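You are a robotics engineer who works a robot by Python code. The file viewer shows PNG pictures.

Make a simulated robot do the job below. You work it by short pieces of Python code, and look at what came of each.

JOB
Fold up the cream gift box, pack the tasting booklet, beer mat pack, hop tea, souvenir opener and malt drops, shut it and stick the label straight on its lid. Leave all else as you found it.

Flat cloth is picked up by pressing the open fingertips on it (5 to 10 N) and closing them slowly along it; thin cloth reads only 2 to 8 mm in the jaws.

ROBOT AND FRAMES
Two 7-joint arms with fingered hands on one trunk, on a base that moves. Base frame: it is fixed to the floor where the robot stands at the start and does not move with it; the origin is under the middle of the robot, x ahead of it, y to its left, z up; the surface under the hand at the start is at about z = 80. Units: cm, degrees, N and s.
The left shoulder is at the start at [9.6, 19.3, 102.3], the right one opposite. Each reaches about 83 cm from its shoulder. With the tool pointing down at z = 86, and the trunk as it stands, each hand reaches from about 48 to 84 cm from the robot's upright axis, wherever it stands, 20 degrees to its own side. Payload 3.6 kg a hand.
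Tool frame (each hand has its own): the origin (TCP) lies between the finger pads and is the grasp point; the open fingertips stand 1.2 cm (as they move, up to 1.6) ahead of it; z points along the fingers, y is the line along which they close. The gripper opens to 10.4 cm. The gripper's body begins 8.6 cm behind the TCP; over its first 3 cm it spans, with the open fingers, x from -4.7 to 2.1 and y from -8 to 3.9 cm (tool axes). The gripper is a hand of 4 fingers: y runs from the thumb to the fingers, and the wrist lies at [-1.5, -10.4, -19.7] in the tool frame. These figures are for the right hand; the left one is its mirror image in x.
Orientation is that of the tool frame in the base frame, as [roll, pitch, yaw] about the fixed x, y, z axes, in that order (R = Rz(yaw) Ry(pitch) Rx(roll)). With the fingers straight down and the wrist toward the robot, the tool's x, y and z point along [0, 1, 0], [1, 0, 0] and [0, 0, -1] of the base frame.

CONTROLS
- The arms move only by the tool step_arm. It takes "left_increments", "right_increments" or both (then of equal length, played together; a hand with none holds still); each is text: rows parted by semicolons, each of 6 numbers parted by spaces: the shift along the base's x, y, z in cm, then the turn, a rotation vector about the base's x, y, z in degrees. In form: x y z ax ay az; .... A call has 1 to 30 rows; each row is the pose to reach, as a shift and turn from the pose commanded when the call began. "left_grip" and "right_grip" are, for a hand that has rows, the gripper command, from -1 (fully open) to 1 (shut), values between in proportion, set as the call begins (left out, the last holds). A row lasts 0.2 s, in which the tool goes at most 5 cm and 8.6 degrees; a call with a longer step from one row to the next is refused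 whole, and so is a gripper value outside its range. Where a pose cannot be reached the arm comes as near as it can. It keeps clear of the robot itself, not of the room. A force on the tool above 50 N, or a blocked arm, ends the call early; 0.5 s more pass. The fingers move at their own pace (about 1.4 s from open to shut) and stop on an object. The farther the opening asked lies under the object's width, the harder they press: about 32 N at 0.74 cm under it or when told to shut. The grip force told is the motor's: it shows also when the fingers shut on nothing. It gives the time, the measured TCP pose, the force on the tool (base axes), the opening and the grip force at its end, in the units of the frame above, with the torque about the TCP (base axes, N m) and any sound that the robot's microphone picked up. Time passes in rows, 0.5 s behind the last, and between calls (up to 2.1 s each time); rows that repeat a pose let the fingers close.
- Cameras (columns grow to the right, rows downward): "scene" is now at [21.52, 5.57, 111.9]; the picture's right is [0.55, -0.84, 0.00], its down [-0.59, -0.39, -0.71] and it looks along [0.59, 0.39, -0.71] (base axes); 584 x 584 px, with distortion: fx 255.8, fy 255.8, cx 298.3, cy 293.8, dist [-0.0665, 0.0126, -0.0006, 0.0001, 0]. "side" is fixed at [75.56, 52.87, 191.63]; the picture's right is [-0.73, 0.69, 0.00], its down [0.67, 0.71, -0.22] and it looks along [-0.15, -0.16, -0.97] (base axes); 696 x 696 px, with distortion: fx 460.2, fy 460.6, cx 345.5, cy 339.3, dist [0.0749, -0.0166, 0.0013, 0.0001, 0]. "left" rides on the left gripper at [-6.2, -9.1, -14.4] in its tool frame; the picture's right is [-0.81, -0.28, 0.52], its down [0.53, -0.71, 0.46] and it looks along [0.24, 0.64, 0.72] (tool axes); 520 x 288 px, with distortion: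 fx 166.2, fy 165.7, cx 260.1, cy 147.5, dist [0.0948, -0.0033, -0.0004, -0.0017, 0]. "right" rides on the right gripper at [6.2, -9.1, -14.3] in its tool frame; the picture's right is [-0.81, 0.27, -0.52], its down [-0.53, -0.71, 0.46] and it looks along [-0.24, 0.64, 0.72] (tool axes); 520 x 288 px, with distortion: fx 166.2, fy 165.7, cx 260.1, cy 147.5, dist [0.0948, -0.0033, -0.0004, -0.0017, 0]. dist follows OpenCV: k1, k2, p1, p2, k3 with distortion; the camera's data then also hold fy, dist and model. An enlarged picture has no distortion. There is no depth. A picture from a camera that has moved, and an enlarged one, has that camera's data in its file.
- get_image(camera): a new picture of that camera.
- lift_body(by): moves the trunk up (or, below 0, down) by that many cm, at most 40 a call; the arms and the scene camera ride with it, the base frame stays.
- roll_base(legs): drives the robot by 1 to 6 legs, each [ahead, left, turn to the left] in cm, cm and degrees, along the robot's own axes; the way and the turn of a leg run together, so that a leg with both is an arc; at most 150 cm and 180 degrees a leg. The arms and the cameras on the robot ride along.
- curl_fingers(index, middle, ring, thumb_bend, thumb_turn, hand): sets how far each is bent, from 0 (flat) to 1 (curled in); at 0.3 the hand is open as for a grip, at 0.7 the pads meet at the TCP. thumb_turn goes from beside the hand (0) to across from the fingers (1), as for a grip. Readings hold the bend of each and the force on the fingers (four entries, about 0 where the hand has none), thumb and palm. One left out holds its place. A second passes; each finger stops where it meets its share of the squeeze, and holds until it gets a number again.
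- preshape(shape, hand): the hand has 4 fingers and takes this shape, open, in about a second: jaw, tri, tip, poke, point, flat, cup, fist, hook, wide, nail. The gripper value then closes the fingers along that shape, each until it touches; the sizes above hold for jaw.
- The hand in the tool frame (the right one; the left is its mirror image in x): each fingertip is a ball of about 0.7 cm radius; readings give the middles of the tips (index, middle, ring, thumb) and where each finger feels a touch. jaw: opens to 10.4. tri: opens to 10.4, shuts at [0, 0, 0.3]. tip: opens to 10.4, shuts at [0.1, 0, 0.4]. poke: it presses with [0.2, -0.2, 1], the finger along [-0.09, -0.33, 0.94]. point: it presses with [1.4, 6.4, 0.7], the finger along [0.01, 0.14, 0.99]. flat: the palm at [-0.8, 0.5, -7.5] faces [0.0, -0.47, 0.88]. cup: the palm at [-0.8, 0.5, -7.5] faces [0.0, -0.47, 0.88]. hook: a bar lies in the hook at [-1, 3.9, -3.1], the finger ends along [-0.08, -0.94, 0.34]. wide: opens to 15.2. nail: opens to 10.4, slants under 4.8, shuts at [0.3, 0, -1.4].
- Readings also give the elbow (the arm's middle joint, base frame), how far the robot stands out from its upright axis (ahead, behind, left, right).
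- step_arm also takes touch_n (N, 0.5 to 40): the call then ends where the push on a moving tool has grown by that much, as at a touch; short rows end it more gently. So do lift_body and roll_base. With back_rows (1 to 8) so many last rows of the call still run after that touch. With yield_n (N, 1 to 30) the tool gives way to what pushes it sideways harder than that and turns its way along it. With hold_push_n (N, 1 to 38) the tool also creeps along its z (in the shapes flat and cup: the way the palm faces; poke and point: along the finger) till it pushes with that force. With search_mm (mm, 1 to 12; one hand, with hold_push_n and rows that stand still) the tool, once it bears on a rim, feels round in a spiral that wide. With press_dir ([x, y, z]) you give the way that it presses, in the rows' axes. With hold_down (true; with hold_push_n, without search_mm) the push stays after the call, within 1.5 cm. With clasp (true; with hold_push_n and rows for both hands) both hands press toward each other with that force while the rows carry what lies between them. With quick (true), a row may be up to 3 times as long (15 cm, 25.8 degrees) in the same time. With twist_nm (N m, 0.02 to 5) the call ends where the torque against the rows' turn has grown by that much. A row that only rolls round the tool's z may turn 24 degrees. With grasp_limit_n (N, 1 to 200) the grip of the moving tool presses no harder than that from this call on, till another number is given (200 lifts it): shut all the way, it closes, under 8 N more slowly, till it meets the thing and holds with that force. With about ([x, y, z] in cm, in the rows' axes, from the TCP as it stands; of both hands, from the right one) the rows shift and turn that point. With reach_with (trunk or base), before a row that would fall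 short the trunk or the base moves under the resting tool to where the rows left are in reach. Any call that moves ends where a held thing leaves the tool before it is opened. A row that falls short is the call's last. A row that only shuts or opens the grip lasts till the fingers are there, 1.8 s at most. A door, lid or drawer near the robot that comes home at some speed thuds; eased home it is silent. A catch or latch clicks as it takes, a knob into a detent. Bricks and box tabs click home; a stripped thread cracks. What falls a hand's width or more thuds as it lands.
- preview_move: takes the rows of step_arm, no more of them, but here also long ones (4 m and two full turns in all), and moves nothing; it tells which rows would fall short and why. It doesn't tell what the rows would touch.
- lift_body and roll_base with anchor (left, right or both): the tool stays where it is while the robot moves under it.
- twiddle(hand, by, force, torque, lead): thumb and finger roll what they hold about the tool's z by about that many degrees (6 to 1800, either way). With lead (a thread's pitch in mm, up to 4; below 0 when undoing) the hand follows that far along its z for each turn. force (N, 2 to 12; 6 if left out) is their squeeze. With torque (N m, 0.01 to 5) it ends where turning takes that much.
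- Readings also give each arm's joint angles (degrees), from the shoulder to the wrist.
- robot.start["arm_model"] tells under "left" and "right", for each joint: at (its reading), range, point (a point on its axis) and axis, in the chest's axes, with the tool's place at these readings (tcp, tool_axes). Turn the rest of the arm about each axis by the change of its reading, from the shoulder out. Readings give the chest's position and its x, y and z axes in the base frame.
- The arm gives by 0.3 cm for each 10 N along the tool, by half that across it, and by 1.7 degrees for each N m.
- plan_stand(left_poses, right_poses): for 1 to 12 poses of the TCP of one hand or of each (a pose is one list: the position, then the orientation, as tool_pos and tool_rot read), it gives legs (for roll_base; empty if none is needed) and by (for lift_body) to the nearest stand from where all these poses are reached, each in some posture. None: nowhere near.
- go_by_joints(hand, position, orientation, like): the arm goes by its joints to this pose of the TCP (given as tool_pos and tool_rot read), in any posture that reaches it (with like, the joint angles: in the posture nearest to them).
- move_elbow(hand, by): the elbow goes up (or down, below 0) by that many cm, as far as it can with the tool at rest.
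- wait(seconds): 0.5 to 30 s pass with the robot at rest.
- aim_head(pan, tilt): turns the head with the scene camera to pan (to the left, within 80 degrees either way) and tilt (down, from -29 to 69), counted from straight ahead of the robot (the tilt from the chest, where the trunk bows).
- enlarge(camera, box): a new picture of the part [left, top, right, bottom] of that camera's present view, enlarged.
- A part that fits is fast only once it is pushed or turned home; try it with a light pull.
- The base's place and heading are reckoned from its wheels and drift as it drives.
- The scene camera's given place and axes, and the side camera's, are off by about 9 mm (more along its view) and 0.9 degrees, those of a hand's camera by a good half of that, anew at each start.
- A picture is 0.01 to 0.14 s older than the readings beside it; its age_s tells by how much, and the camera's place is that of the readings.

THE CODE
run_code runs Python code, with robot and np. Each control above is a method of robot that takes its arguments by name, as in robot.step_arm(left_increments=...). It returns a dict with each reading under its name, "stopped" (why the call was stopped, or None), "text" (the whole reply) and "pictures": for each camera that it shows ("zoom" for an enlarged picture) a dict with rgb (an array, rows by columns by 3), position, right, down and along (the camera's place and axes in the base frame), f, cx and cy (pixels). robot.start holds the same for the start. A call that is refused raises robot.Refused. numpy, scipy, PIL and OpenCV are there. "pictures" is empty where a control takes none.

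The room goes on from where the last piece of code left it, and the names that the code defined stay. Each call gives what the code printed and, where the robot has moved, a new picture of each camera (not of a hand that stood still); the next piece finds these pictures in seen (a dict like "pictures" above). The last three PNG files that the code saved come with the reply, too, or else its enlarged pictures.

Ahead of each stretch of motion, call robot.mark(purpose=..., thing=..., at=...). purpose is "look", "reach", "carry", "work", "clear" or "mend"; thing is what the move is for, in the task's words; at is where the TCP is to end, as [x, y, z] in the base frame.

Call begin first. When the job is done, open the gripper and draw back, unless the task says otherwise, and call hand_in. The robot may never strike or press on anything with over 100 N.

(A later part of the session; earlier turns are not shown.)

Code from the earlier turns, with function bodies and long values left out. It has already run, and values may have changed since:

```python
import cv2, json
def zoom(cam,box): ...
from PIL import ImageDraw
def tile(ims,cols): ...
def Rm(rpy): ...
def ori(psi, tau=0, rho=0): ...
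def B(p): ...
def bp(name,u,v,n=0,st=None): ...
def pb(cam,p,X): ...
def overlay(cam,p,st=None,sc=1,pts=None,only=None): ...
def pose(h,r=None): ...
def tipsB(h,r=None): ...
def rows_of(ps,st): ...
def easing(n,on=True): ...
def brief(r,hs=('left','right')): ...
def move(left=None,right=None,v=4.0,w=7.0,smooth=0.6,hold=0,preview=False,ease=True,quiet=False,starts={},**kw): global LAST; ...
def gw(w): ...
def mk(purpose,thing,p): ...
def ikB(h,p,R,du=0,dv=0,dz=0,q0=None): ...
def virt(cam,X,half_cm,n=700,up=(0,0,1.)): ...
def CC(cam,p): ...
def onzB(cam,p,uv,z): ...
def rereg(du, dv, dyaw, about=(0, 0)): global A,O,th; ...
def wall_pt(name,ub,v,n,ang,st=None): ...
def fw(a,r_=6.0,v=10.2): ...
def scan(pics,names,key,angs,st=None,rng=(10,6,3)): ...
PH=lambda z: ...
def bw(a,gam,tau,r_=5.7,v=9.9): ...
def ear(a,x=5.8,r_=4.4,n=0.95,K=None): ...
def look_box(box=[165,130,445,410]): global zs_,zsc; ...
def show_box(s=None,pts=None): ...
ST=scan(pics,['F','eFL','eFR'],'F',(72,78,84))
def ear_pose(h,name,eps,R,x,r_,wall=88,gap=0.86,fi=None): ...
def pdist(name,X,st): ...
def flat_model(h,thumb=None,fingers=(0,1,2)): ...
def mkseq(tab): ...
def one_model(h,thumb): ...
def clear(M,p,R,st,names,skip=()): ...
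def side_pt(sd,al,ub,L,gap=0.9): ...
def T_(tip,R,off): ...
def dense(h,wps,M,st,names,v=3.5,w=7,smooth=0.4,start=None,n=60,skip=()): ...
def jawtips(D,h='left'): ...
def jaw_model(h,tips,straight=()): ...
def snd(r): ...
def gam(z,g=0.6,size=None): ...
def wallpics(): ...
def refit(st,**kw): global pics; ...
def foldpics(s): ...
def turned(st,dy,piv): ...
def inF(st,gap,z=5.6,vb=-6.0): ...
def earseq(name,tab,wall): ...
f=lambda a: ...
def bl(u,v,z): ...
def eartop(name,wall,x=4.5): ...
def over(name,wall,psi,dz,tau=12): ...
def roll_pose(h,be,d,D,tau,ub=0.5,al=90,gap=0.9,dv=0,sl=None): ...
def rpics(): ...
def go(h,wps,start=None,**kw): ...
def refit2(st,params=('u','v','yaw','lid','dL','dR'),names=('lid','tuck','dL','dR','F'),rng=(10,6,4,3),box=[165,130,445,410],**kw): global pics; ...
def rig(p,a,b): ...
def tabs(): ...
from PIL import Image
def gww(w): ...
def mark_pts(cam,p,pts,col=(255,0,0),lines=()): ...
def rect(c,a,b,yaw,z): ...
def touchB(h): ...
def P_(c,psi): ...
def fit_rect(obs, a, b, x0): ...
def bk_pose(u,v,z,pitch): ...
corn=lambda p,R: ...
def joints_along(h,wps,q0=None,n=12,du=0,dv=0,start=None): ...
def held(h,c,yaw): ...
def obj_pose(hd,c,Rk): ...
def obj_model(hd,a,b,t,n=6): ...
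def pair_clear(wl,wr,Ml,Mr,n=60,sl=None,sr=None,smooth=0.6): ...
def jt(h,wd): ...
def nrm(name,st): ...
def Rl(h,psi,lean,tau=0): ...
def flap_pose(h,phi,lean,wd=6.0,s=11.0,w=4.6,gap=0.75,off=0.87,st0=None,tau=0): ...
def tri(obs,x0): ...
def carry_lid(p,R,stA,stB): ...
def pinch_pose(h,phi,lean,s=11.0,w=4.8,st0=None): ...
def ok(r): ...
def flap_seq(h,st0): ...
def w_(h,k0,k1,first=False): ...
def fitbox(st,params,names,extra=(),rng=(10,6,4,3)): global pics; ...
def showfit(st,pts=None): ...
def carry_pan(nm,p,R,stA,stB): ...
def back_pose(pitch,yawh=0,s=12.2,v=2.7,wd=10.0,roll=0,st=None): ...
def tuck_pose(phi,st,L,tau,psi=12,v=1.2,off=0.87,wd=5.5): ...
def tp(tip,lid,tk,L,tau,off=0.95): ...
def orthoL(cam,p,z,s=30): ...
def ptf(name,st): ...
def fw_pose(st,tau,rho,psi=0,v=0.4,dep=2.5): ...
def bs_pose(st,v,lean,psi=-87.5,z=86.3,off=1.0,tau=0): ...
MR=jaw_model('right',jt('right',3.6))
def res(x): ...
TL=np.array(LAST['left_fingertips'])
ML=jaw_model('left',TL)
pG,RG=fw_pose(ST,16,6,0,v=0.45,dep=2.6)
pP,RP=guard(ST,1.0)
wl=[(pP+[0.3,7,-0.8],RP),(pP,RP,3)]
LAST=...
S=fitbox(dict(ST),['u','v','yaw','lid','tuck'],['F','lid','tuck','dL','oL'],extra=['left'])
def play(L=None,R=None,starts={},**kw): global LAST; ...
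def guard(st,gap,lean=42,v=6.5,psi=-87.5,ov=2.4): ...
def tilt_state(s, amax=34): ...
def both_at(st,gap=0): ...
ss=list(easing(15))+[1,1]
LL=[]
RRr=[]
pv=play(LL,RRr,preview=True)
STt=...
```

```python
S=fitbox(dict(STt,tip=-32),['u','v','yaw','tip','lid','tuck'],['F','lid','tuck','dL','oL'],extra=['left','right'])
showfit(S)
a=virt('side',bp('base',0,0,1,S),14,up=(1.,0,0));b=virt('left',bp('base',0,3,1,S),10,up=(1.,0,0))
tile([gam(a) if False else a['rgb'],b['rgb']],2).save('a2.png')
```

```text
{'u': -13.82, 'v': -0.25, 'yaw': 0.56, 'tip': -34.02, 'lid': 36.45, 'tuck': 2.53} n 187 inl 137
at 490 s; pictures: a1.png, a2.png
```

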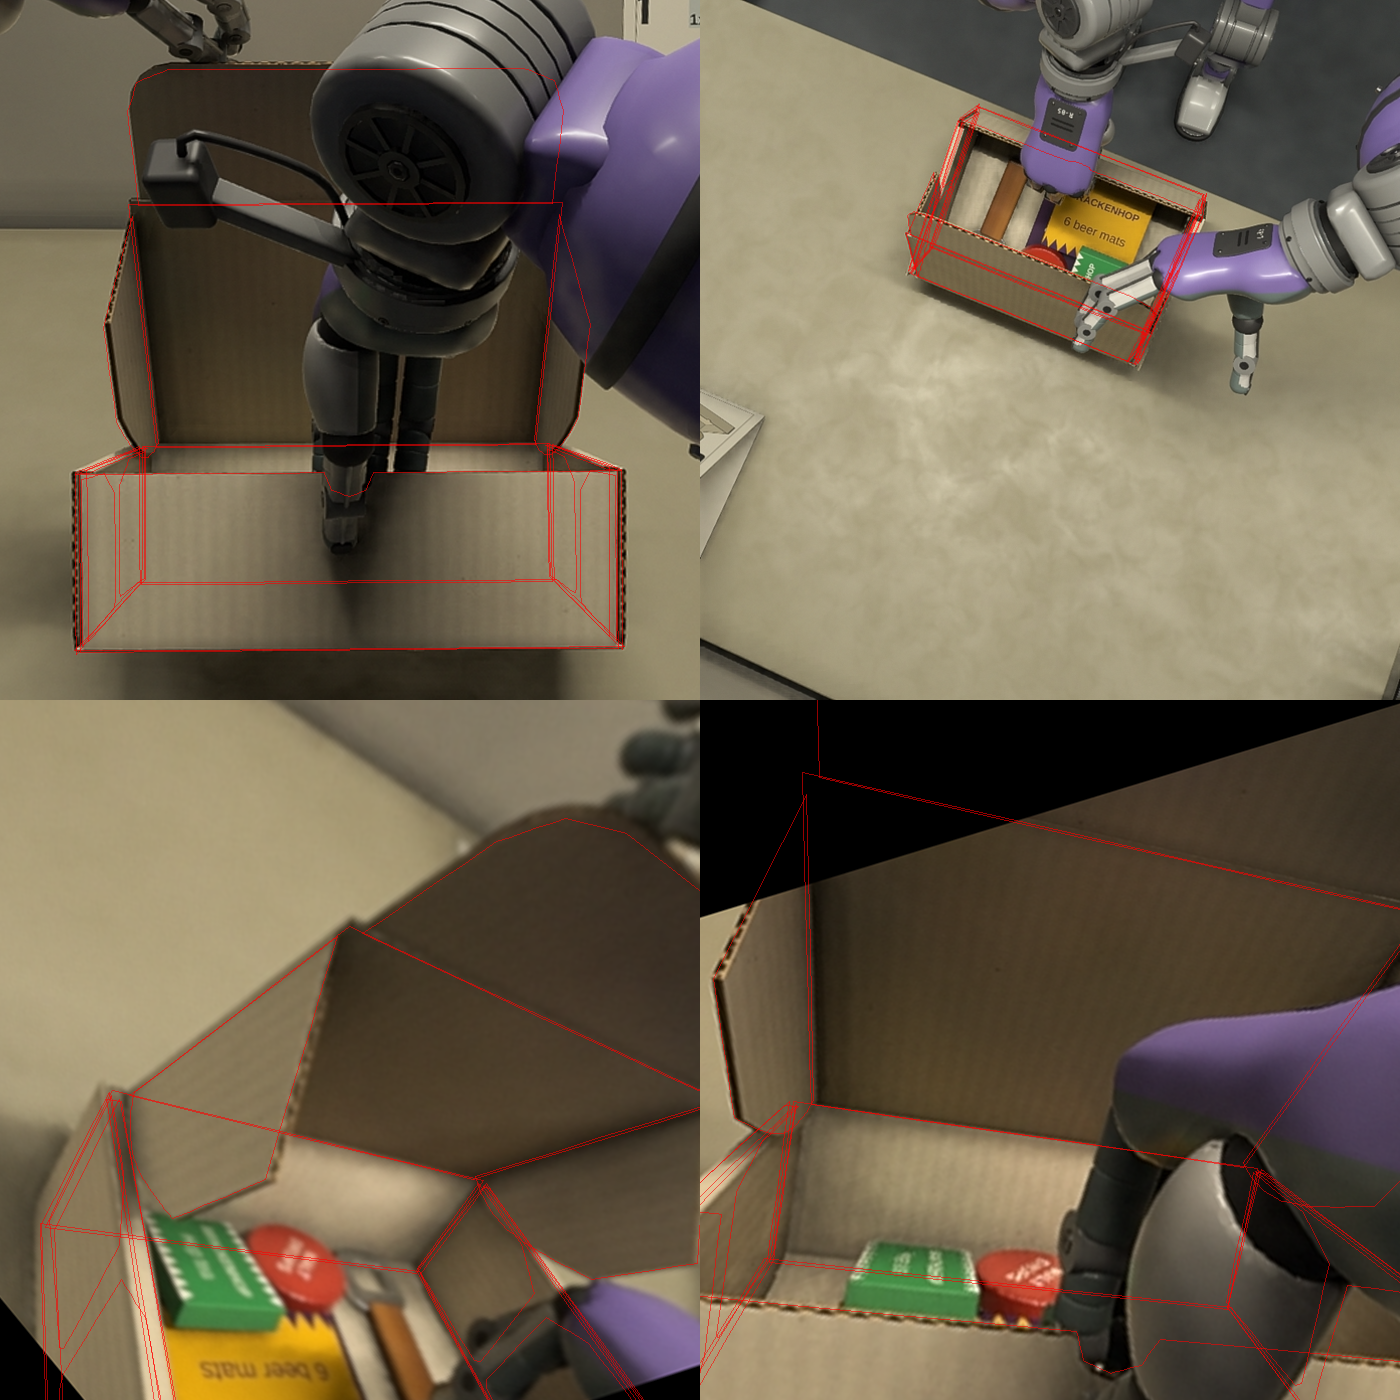

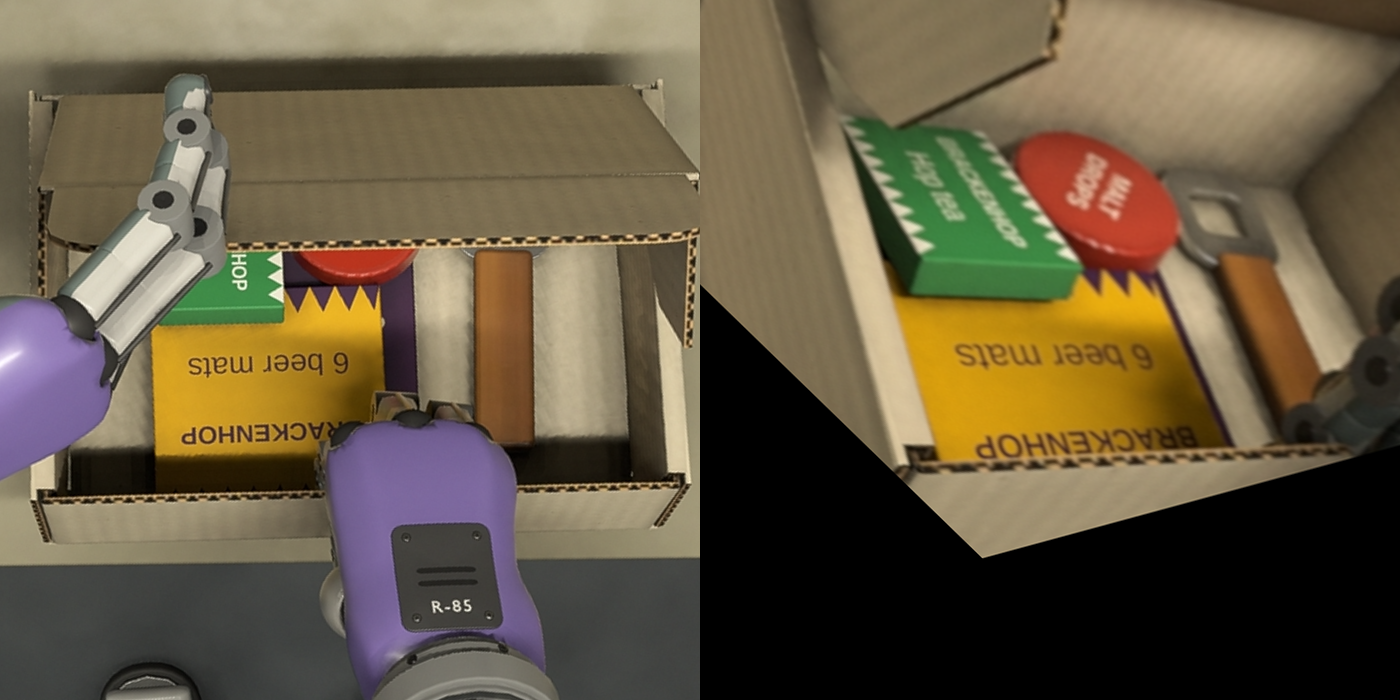

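```python
def inbox(cam,pic,uv,n,st):
    q=CC(cam,pic);c=B(q['position']);P=onzB(cam,pic,np.array(uv,float),85.0).reshape(3);d=P-c
    R,t=ptf('base',st);cl=R.T@(c-t);dl=R.T@d;return cl+dl*(n-cl[2])/dl[2]
for uv in [(381,286),(153,330),(156,488),(386,392),(290,288),(415,300),(500,447),(283,322)]:
    print(uv,[np.round(inbox('side',a,uv,n,S),2).tolist() for n in (0.6,1.4)])
def orthoP(cam,pic,n,st,ur=(-9,9),vr=(13,-13),sc=40):
    U,V=np.meshgrid(np.arange(ur[1],ur[0],-1/sc),np.arange(vr[0],vr[1],-1/sc),indexing='ij')
    R,t=ptf('base',st);P=np.stack([U,V,np.full_like(U,n)],-1).reshape(-1,3)@R.T+t
    uv=pb(cam,pic,P).astype(np.float32).reshape(*U.shape,2);im=Image.fromarray(cv2.remap(pic['rgb'],uv[...,0],uv[...,1],cv2.INTER_CUBIC))
    return im
z=zoom('side',[340,270,430,350])
im=orthoP('side',z,1.4,S);arr=np.array(im).astype(float)/255;im=Image.fromarray((arr**0.45*255).astype(np.uint8));d=ImageDraw.Draw(im)
for u in (-7.7,-7,-6,0,7.7): d.line([(0,(9-u)*40),(60,(9-u)*40)],fill='red');d.text((62,(9-u)*40-5),str(u),fill='red')
im.save('a1.png')
```

```text
(381, 286) [[2.78, -1.4, 0.6], [2.51, -1.35, 1.4]]
(153, 330) [[1.15, 7.85, 0.6], [0.9, 7.83, 1.4]]
(156, 488) [[-5.39, 7.85, 0.6], [-5.6, 7.83, 1.4]]
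(386, 392) [[-1.7, -1.41, 0.6], [-1.93, -1.36, 1.4]]
(290, 288) [[2.79, 2.29, 0.6], [2.52, 2.31, 1.4]]
(415, 300) [[2.15, -2.75, 0.6], [1.89, -2.69, 1.4]]
(500, 447) [[-4.1, -5.87, 0.6], [-4.32, -5.78, 1.4]]
(283, 322) [[1.35, 2.61, 0.6], [1.1, 2.64, 1.4]]
at 490 s; pictures: a1.png
```

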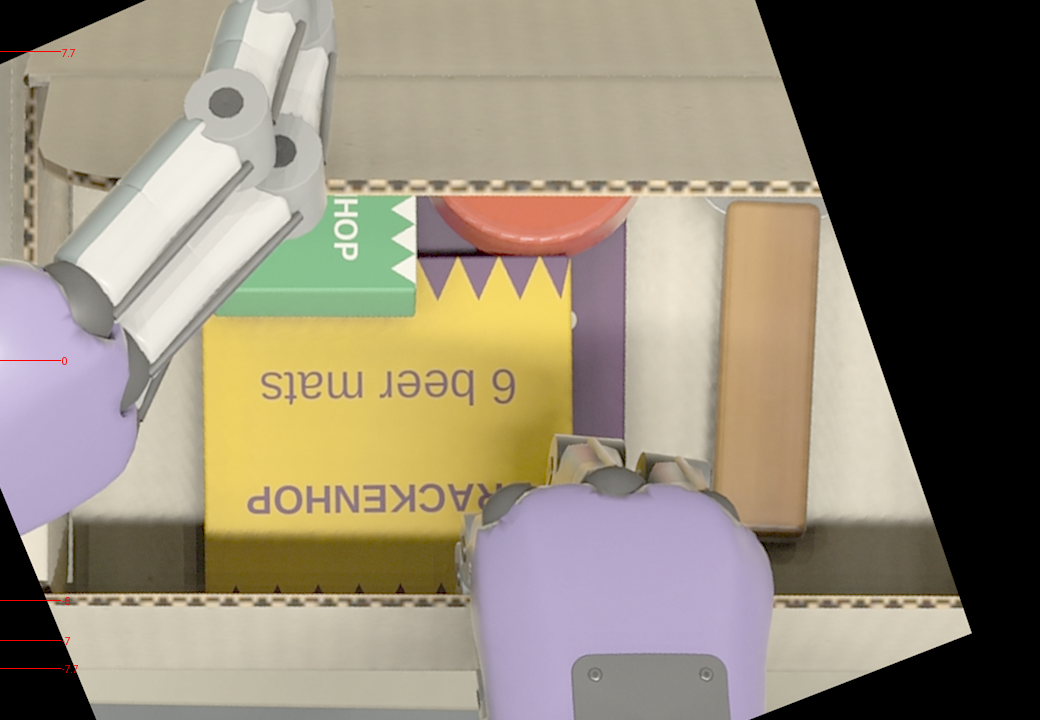

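```python
R_,t_=ptf('F',S);T=tipsB('right');print(np.round((T-t_)@R_,2))
pr_,Rr_=pose('right');print(np.round((pr_+Rr_@[0,0,0.35]-t_)@R_,2))
ST.update({k:float(S[k]) for k in('u','v','yaw','tip','lid','tuck')})
S0=dict(ST)
loc=(pr_+Rr_@[0,0,0.35]-t_)@R_
def low_state(s): return dict(S0,tip=S0['tip']*(1-s),u=S0['u']+(-13.1-S0['u'])*s,yaw=S0['yaw']*(1-s),lid=37,tuck=1)
def right_at(st,dz=0):
    aa=-st['tip'];R=Rm([0,0,st['yaw']-S0['yaw']])@Rm([0,-(34-aa)*0.9,0])@Rr_
    return bp('F',loc[0],loc[1],loc[2],st)-R@[0,0,0.35]+[0,0,dz],R
wv=np.r_[0.5,np.ones(9),0.7,0.45,0.25];ss=np.cumsum(wv)/wv.sum()
LL=[guard(low_state(s_),0.2 if s_<0.75 else 0.2+ (s_-0.75)*4*2.0) for s_ in ss];RRr=[right_at(low_state(s_)) for s_ in ss]
print(np.round([l[0] for l in LL[::3]],1),np.round([l[0] for l in RRr[::3]],1),np.round(pose('left')[0],1))
for (pl_,Rl_),(p2,R2) in list(zip(LL,RRr))[::3]:
    X=ML[0][:,:3]@Rl_.T+pl_;Y=MR[0][:,:3]@R2.T+p2;D=np.linalg.norm(X[:,None]-Y[None],axis=2)-ML[0][:,3][:,None]-MR[0][:,3][None]
    ql,e,mg,_=ikB('left',pl_,Rl_,0,0,0,np.array(LAST['left_joint angles'],float));qr,e2,mg2,_=ikB('right',p2,R2,0,0,0,np.array(LAST['right_joint angles'],float))
    print(round(D.min(),1),np.round(ql).astype(int).tolist(),np.round(qr).astype(int).tolist())
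pv=play(LL,RRr,preview=True)
```

```text
[[-13.29   1.     1.19]
 [-13.3   -0.68   1.31]
 [-13.58  -2.42   1.16]
 [-13.08   0.4   -0.2 ]]
[-13.27   0.41   0.57]
[[  0.3  12.4 108.6]
 [ -4.2  12.3 108.9]
 [ -8.8  12.3 108.4]
 [-12.4  12.3 107.7]
 [-13.6  12.3 107.5]] [[-15.7   0.1  93.4]
 [-17.5   0.1  91.6]
 [-19.    0.1  89.5]
 [-20.2   0.1  87.2]
 [-20.6   0.1  86. ]] [  1.6  11.9 108.4]
13.0 [104, 29, -41, 72, -104, 70, 109] [115, 25, -85, 95, 65, -81, 74]
13.2 [99, 34, -39, 87, -105, 72, 118] [110, 28, -85, 107, 51, -82, 83]
12.8 [94, 38, -36, 100, -107, 74, 124] [103, 29, -86, 116, 36, -85, 88]
13.2 [89, 41, -32, 110, -107, 76, 129] [92, 30, -84, 121, 17, -88, 89]
13.9 [87, 42, -31, 113, -107, 76, 130] [85, 29, -81, 122, 7, -89, 87]
every row is in reach
left fingertips at the last pose, as now bent (base frame): [[42.8, 40.8, 107.1], [44.0, 41.4, 108.2], [44.9, 41.7, 109.6], [37.8, 52.0, 107.3]]
right fingertips at the last pose, as now bent (base frame): [[39.4, 33.3, 85.8], [40.2, 31.8, 85.8], [40.8, 30.2, 86.0], [38.4, 32.2, 85.6]]
at 490 s; pictures: scene, side
```

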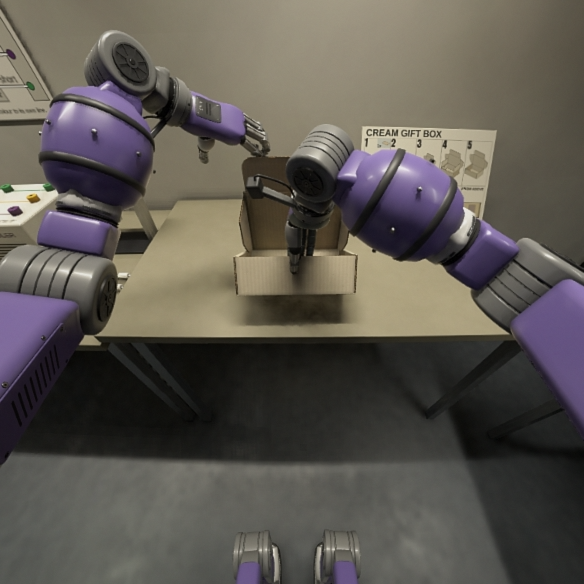

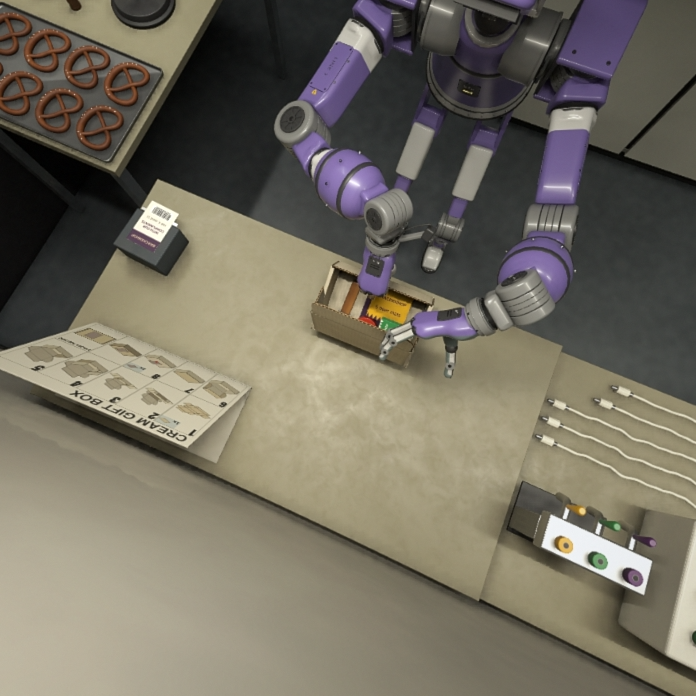

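```python
RRr=[right_at(low_state(s_),-0.1*s_) for s_ in ss]
mk('carry','cream gift box',RRr[-1][0])
r=play(LL,RRr)
if ok(r):
    mk('clear','cream gift box',RRr[-1][0])
    p_,R_=pose('right')
    r=play(None,[(p_,R_)],right_grip=gw(3.0))
    ST.update(low_state(1));ST['tip']=0
    S=fitbox(dict(ST,lid=32,u=-12.7),['u','v','yaw','lid','tuck'],['F','lid','tuck','dL','oL','K'],extra=['left','right']);showfit(S)
```

```text
left p [-13.69  12.51 107.46] y [ 0.03 -1.    0.03] z [ 0.67  0.   -0.75] F [0.8 0.1 0.8] w 10.81 g 0.1 ff [0.1, 0.0, 0.0, 0.0, 0.0, 0.1] q [79, 24, -12, 112, -119, 95, 122]
right p [-2.057e+01  7.000e-02  8.602e+01] y [ 0.96 -0.01  0.28] z [ 0.28  0.1  -0.96] F [-0.3  1.1 -2.1] w 0.0 g 7.8 ff [4.7, 1.6, 1.3, 0.1, 7.5, 0.0] q [86, 30, -82, 122, 8, -88, 88]
  | right_touch: [[0.55, 0.1, 0.29], [-1.03, 0.12, 0.18], [-2.86, 0.2, -0.09], [0.14, -0.29, 0.43]] | left joints allow a turn about the tool's z of: [270.0, -60.0] | right joints allow a turn about the tool's z of: [40.0, -80.0]
left p [-13.67  12.5  107.48] y [ 0.03 -1.    0.03] z [ 0.67  0.   -0.75] F [-0.1  0.9  0.5] w 10.81 g 0.0 ff [0.0, 0.0, 0.1, 0.1, 0.0, 0.1] q [79, 24, -12, 112, -119, 95, 122]
right p [-2.056e+01  7.000e-02  8.601e+01] y [ 0.96 -0.01  0.27] z [ 0.27  0.1  -0.96] F [-0.   0.4  0. ] w 2.85 g 0.0 ff [0.0, 0.0, 0.0, 0.0, 0.1, 0.1] q [86, 30, -82, 122, 8, -88, 88]
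  | left_mean force: [-0.09, -0.07, -0.3] | right_mean force: [-0.24, -0.11, 0.07] | right joints allow a turn about the tool's z of: [40.0, -80.0]
{'u': -12.75, 'v': 0.04, 'yaw': -0.22, 'lid': 34.69, 'tuck': -4.78} n 191 inl 141
at 494 s; pictures: scene, right, left, side, a1.png
```

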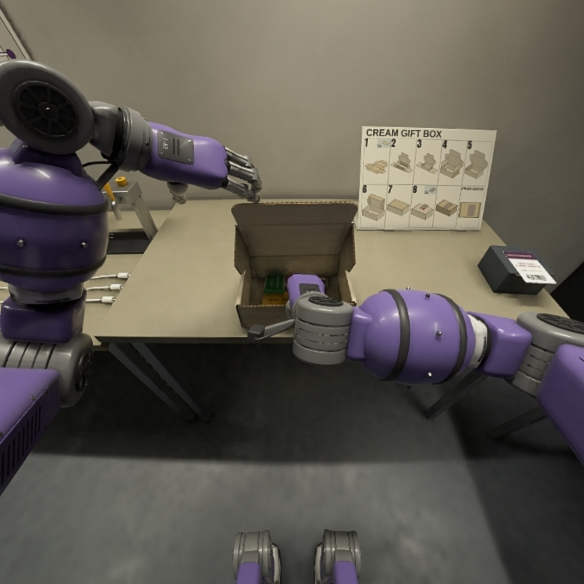

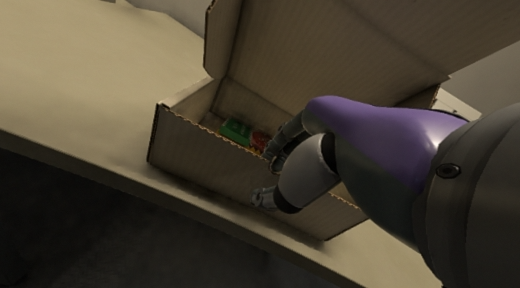

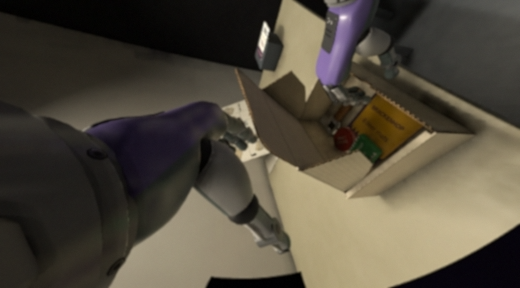

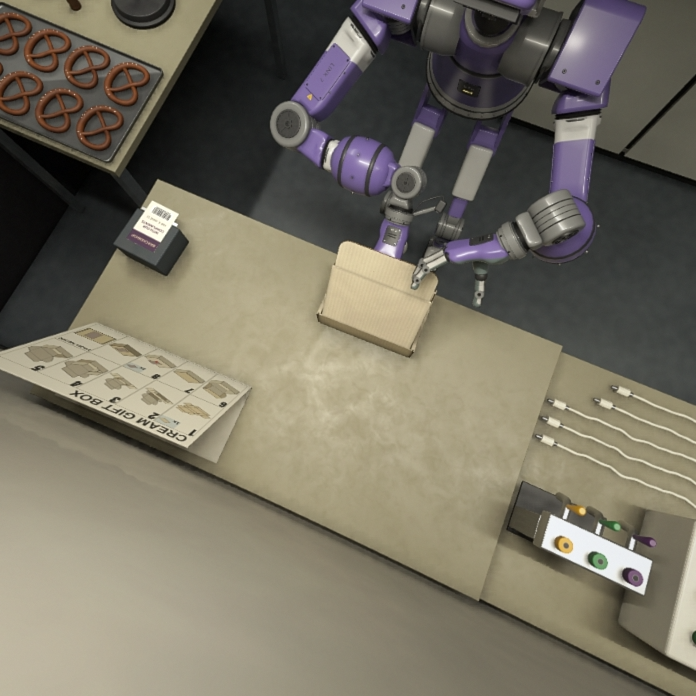

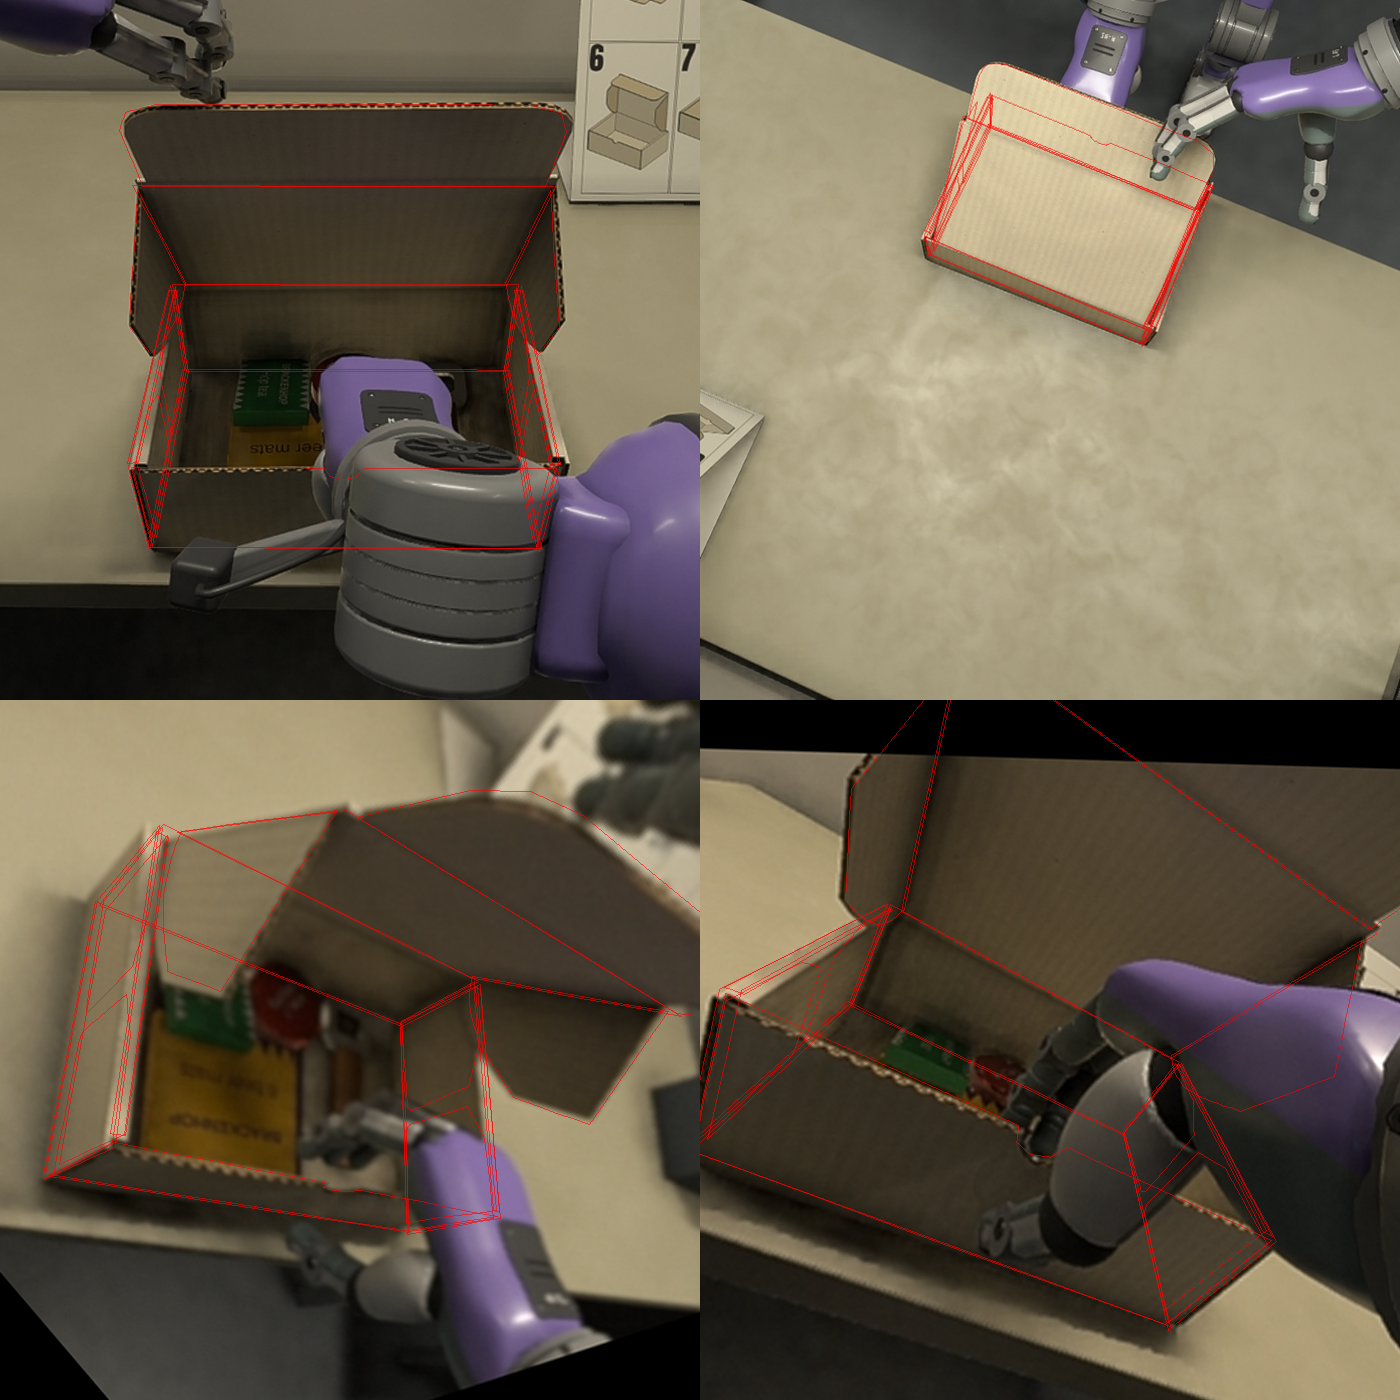

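```python
ST.update(u=-12.75,v=0.0,yaw=-0.25,lid=34.7,tuck=-3,tip=0)
print('hinge',np.round(bp('K',15.75,0,0),2),'wall top',np.round(bp('F',-15.66,3,0),2),'closed crease',np.round(bp('lid',31.15,0,0,dict(ST,lid=93)),2))
Wo=bp('F',-15.66,3,-0.15);Wi=bp('F',-15.66,3,0.15)
def gap_out(el,phi):
    s=dict(ST,lid=93-el,tuck=phi);R,t=ptf('tuck',s);L=(Wo-t)@R;return L[0]-31.15,L[2]-0.15
for el in (0,1,2,4,6,8,10,15,20,24,27):
    ph=np.arange(0,120,0.5);g=np.array([gap_out(el,p) for p in ph]);k=np.argmax(g[:,1]<0)
    print('el',el,'phi max',ph[k],'beta',ph[k]-el,'L at edge',round(g[k,0],2))
for el,phi in [(30,107),(28,107),(27,105),(26,105),(26,108),(24,107),(22,107),(20,105),(20,107),(20,110)]:
    s=dict(ST,lid=93-el,tuck=phi);tp=bp('tuck',38.3,3,-0.15,s);print(el,phi,'tip behind inner face',round(tp[0]-Wi[0],2),'above',round(tp[2]-Wi[2],2))
PATH=[(58,-3,-5),(45,3,-3),(30,8,2),(15,12,12),(1.5,16,24),(1.5,35,38),(3,55,48),(6,72,54),(12,84,58),(20,94,60),(27,101,61),(31,107,62),(26,108,66),(21,108,70)]
def tp_(el,phi,tau,L=4.2,off=0.85,st=None,v=3.0,psi=8):
    p,R,s=tuck_pose(phi,dict(st or ST,lid=93-el),L,tau,psi=psi,v=v,off=off);return p,R,s
q=np.array(LAST['right_joint angles'],float)
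MR55=jaw_model('right',jt('right',5.5))
for el,phi,tau in PATH:
    p,R,s=tp_(el,phi,tau);q,e,mg,pts=ikB('right',p,R,0,0,0,q)
    print((el,phi,tau),np.round(p,1),np.round(q).astype(int).tolist(),round(float(e),2),clear(MR55,p,R,s,['tuck','lid','F','table'],skip=[('tuck','thumb')]))
```

```text
hinge [-4.490e+00 -4.000e-02  8.814e+01] wall top [-20.76   3.03  88.06] closed crease [-1.989e+01  3.000e-02  8.814e+01]
el 0 phi max 0.0 beta 0.0 L at edge 1.04
el 1 phi max 12.0 beta 11.0 L at edge 1.09
el 2 phi max 26.0 beta 24.0 L at edge 1.21
el 4 phi max 46.0 beta 42.0 L at edge 1.58
el 6 phi max 58.5 beta 52.5 L at edge 2.03
el 8 phi max 66.5 beta 58.5 L at edge 2.52
el 10 phi max 72.5 beta 62.5 L at edge 3.04
el 15 phi max 82.0 beta 67.0 L at edge 4.36
el 20 phi max 88.5 beta 68.5 L at edge 5.7
el 24 phi max 92.5 beta 68.5 L at edge 6.78
el 27 phi max 95.0 beta 68.0 L at edge 7.58
30 107 tip behind inner face 1.05 above 0.84
28 107 tip behind inner face 1.03 above 0.32
27 105 tip behind inner face 0.79 above 0.11
26 105 tip behind inner face 0.79 above -0.16
26 108 tip behind inner face 1.16 above -0.23
24 107 tip behind inner face 1.05 above -0.74
22 107 tip behind inner face 1.09 above -1.26
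20 105 tip behind inner face 0.9 above -1.76
20 107 tip behind inner face 1.15 above -1.79
20 110 tip behind inner face 1.52 above -1.81
(58, -3, -5) [-10.4   3.5 105.3] [128, 14, -83, 79, 69, -83, 57] 0.0 {'tuck': '5.6 t0', 'lid': '3.2 thumb', 'F': '17.5 thumb', 'table': '23.7 t0'}
(45, 3, -3) [-14.4   3.5 102.6] [128, 18, -88, 94, 67, -82, 69] 0.0 {'tuck': '4.4 t0', 'lid': '3.2 thumb', 'F': '13.6 thumb', 'table': '21.2 t0'}
(30, 8, 2) [-17.9   3.5  98.6] [125, 22, -91, 108, 57, -82, 81] 0.0 {'tuck': '3.3 t0', 'lid': '2.9 t0', 'F': '9.1 thumb', 'table': '17.3 thumb'}
(15, 12, 12) [-20.1   3.5  94.2] [118, 23, -96, 120, 36, -86, 93] 0.0 {'tuck': '2.7 t0', 'lid': '2.1 t0', 'F': '4.8 thumb', 'table': '12.3 thumb'}
(1.5, 16, 24) [-21.    3.5  90. ] [100, 24, -95, 124, 7, -92, 92] 0.0 {'tuck': '2.4 t0', 'lid': '1.7 t0', 'F': '2.3 thumb', 'table': '7.4 thumb'}
(1.5, 35, 38) [-21.2   3.4  89.4] [72, 24, -79, 124, -26, -87, 75] 0.0 {'tuck': '2.2 t0', 'lid': '1.8 t0', 'F': '2.1 thumb', 'table': '6.0 thumb'}
(3, 55, 48) [-21.    3.3  89. ] [56, 23, -71, 121, -46, -74, 72] 0.0 {'tuck': '1.9 t0', 'lid': '1.6 t0', 'F': '1.3 thumb', 'table': '5.2 thumb'}
(6, 72, 54) [-20.4   3.3  89.3] [50, 21, -66, 118, -56, -66, 74] 0.0 {'tuck': '1.9 t0', 'lid': '1.4 t0', 'F': '0.5 thumb', 'table': '5.3 thumb'}
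(12, 84, 58) [-20.    3.3  90.8] [47, 20, -63, 118, -61, -61, 74] 0.0 {'tuck': '1.9 t0', 'lid': '1.6 t0', 'F': '-0.2 thumb', 'table': '6.7 thumb'}
(20, 94, 60) [-19.4   3.2  92.8] [47, 19, -60, 119, -61, -59, 72] 0.0 {'tuck': '1.9 t0', 'lid': '1.8 t0', 'F': '0.5 thumb', 'table': '8.7 thumb'}
(27, 101, 61) [-18.7   3.2  94.6] [47, 18, -58, 120, -59, -58, 69] 0.0 {'tuck': '1.9 t0', 'lid': '1.9 t0', 'F': '2.3 thumb', 'table': '10.4 thumb'}
(31, 107, 62) [-18.1   3.2  95.5] [48, 17, -57, 119, -59, -57, 68] 0.0 {'tuck': '1.9 t0', 'lid': '1.9 t0', 'F': '3.3 thumb', 'table': '11.3 thumb'}
(26, 108, 66) [-18.6   3.2  94.2] [45, 17, -58, 116, -69, -54, 77] 0.0 {'tuck': '1.9 t0', 'lid': '1.9 t0', 'F': '1.9 thumb', 'table': '9.9 thumb'}
(21, 108, 70) [-19.    3.2  93. ] [43, 18, -59, 112, -80, -53, 86] 0.0 {'tuck': '1.9 t0', 'lid': '1.9 t0', 'F': '0.6 thumb', 'table': '8.6 thumb'}
at 494 s; pictures: none, as the robot has not moved
```

```python
ML=jaw_model('left',jt('left',8.5))
pB_,RB_=bs_pose(ST,5.7,15,-86.5,z=86.2,off=0.45)
print(np.round(pB_,2),clear(ML,pB_,RB_,dict(ST,lid=31),['lid','tuck','dL','K','oL']),np.round((jt('left',8.5)@RB_.T+pB_),2).tolist())
wl=[(np.array([-7.5,11.5,104.]),Rm([0,-32,0])@ori(-87,0)),(np.array([-2.2,7.0,95.]),Rm([0,-19,0])@ori(-86.5,0)),(pB_+[0.5,0,3.5],RB_),(pB_,RB_,2.5)]
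dense('left',wl,ML,dict(ST,lid=32),['tuck','lid','dL','K'],smooth=0.5)
joints_along('left',wl,n=6)
p1,R1,s1=tp_(58,-3,-5,off=1.6)
pR0,RR0=pose('right')
wr=[(pR0+[-0.3,0.1,4.5],ori(0,12,4),3.5),(np.array([-24.6,1,99.]),ori(2,0,0)),(np.array([-25.2,1.5,106.]),ori(4,-6,0)),(np.array([-21,2.3,110.6]),ori(6,-6,0)),(np.array([-12,3.3,110.2]),R1),(p1,R1,3)]
for M_ in (jaw_model('right',jt('right',3)),MR55): dense('right',wr,M_,ST,['tuck','lid','F'],smooth=0.5)
joints_along('right',wr,n=10)
pair_clear(wl,wr,ML,MR55,smooth=0.5)
for el,phi,tau in PATH[::2]:
    p,R,s=tp_(el,phi,tau);X=ML[0][:,:3]@RB_.T+pB_;Y=MR55[0][:,:3]@R.T+p;D=np.linalg.norm(X[:,None]-Y[None],axis=2)-ML[0][:,3][:,None]-MR55[0][:,3][None];print(round(D.min(),1),end=' ')
pv=move(left=wl,right=wr,preview=True,smooth=0.5)
```

```text
[-1.78  5.65 86.2 ] {'lid': '0.5 thumb', 'tuck': '2.4 cam', 'dL': '0.5 cam', 'K': '0.4 thumb', 'oL': '1.3 thumb'} [[-1.97, 0.6, 85.7], [-0.33, 0.69, 86.16], [1.19, 0.74, 86.96], [-1.98, 10.7, 85.83]]
{'tuck': (-0.7, 'c0', 0.0), 'lid': (0.5, 'thumb', 0.98), 'dL': (0.5, 'cam', 0.97), 'K': (0.4, 'thumb', 1.0)}
[-13.7  12.5 107.5] [87, 42, -31, 113, -107, 76, 130] 0.0 31
[ -8.7  11.5 104.4] [98, 40, -46, 95, -100, 71, 126] 0.0 44
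[ -5.3   9.6 100.2] [104, 34, -57, 79, -94, 67, 122] 0.0 48
[-2.7  7.4 95.4] [107, 25, -65, 61, -86, 65, 115] 0.0 48
[-1.5  5.9 90.3] [106, 17, -70, 44, -80, 64, 106] 0.0 40
[-1.8  5.7 86.2] [104, 16, -72, 41, -79, 60, 103] 0.0 39
{'tuck': (1.4, 't1', 0.69), 'lid': (3.2, 'thumb', 1.0), 'F': (0.9, 'thumb', 0.0)}
{'tuck': (0.4, 'thumb', 1.0), 'lid': (3.4, 'thumb', 1.0), 'F': (2.1, 'thumb', 0.0)}
[-20.6   0.1  86. ] [85, 29, -81, 122, 7, -89, 87] 0.0 22
[-21.1   0.2  90.3] [102, 28, -89, 124, 24, -92, 94] 0.0 20
[-22.7   0.6  94.7] [122, 27, -97, 124, 46, -88, 100] 0.0 20
[-24.3   1.   99.2] [132, 25, -96, 122, 63, -87, 97] 0.0 22
[-24.8   1.4 103.8] [137, 25, -91, 118, 75, -88, 90] 0.0 26
[-23.2   1.9 107.9] [140, 23, -88, 109, 81, -89, 81] 0.0 26
[-19.6   2.4 110.2] [140, 21, -86, 99, 81, -89, 72] 0.0 26
[-15.    3.  110.2] [137, 17, -85, 88, 78, -86, 64] 0.0 29
[-11.5   3.3 108.7] [134, 14, -85, 80, 75, -84, 58] 0.0 31
[ -9.7   3.5 105.6] [130, 13, -85, 77, 72, -81, 56] 0.0 34
hands (np.float64(4.9), 'wrist', 't0', np.float64(1.0))
4.9 6.6 8.4 10.1 9.4 8.0 8.2 12 rows: every row is in reach
left fingertips at the last pose, as now bent (base frame): [[56.4, 39.2, 85.9], [57.9, 40.0, 86.3], [59.3, 40.6, 87.1], [51.3, 50.4, 86.1]]
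right fingertips at the last pose, as now bent (base frame): [[49.1, 41.5, 105.0], [50.0, 40.1, 105.0], [50.9, 38.6, 105.4], [45.6, 38.7, 105.5]]
at 494 s; pictures: scene, side
```

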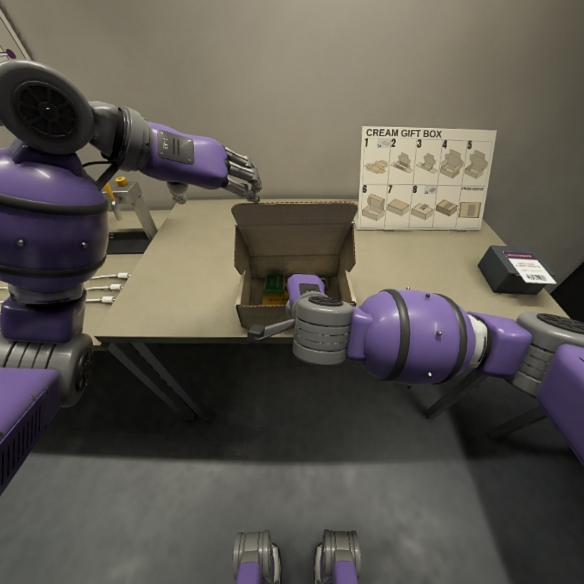

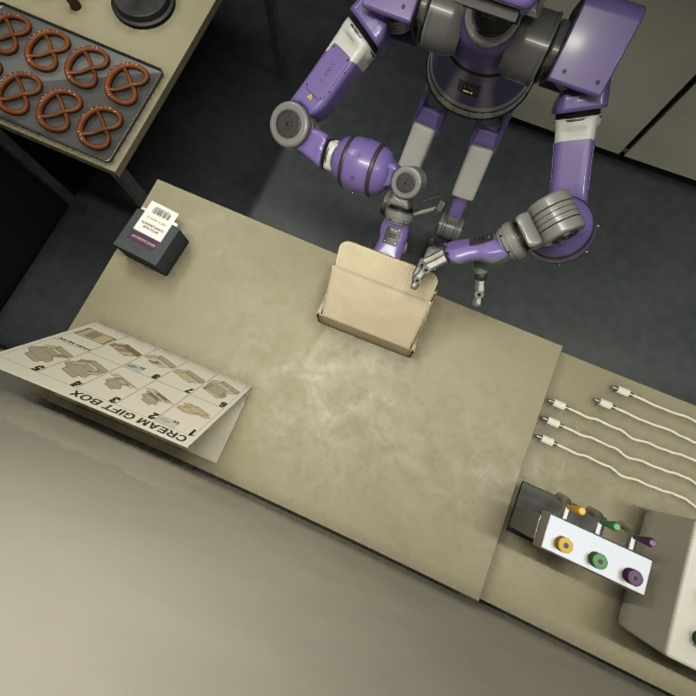

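```python
pB2=pB_+[-1.1,0,0]
wl=[(np.array([-7.5,11.5,104.]),Rm([0,-32,0])@ori(-87,0)),(np.array([-2.2,7.0,95.]),Rm([0,-19,0])@ori(-86.5,0)),(pB_+[0.4,0,3.0],RB_),(pB_+[0,0,0.3],RB_,2.5),(pB2,RB_,0.8)]
wr=[(pR0+[-0.3,0.1,4.5],ori(0,12,4),3.5),(np.array([-25.0,1,99.]),ori(2,0,0)),(np.array([-25.7,1.5,106.]),ori(4,-6,0)),(np.array([-21.5,2.3,111.]),ori(6,-6,0)),(np.array([-12,3.3,110.5]),R1),(p1,R1,3)]
dense('right',wr,MR55,ST,['tuck','lid','F'],smooth=0.4)
mk('reach','cream gift box',p1)
r=move(left=wl,right=wr,smooth=0.4,left_grip=gww(8.5),right_grip=gw(5.6))
print(ok(r),r['left_fingertips'],r['right_fingertips'])
S=fitbox(dict(ST),['u','v','yaw','lid','tuck','K','F'],['F','lid','tuck','dL','oL','K'],extra=['left','right']);showfit(S,pts=np.vstack([tipsB('left'),tipsB('right')]))
```

```text
{'tuck': (0.4, 'thumb', 1.0), 'lid': (3.4, 'thumb', 1.0), 'F': (2.1, 'thumb', 0.0)}
left p [-2.89  5.67 86.07] y [ 0.05 -1.    0.01] z [ 0.26  0.   -0.96] F [ 0.7  0.3 -0.5] w 8.35 g 0.1 ff [0.2, 0.0, 0.2, 0.1, 0.1, 0.0] q [89, 8, -28, 48, -120, 77, 103]
right p [ -9.82   3.51 105.56] y [ 0.99  0.13 -0.09] z [-0.08 -0.01 -1.  ] F [-0.2 -0.1 -0.9] w 5.48 g 0.0 ff [0.0, 0.1, 0.1, 0.0, 0.0, 0.0] q [124, 12, -77, 77, 65, -87, 55]
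  | left joints allow a turn about the tool's z of: [10.0, -60.0] | right joints allow a turn about the tool's z of: [70.0, -90.0]
True [[-0.62, 4.95, 0.41], [1.16, 4.88, 0.37], [2.8, 5.02, 0.0], [0.01, -4.98, 0.26]] [[0.65, 3.51, 0.45], [-1.09, 3.47, 0.37], [-2.81, 3.61, -0.06], [-0.01, -3.64, 0.25]]
{'u': -12.37, 'v': -0.08, 'yaw': 1.05, 'lid': 25.41, 'tuck': 0.17, 'K': 93.83, 'F': 85.99} n 218 inl 149
at 497 s; pictures: scene, right, left, side, a1.png
```

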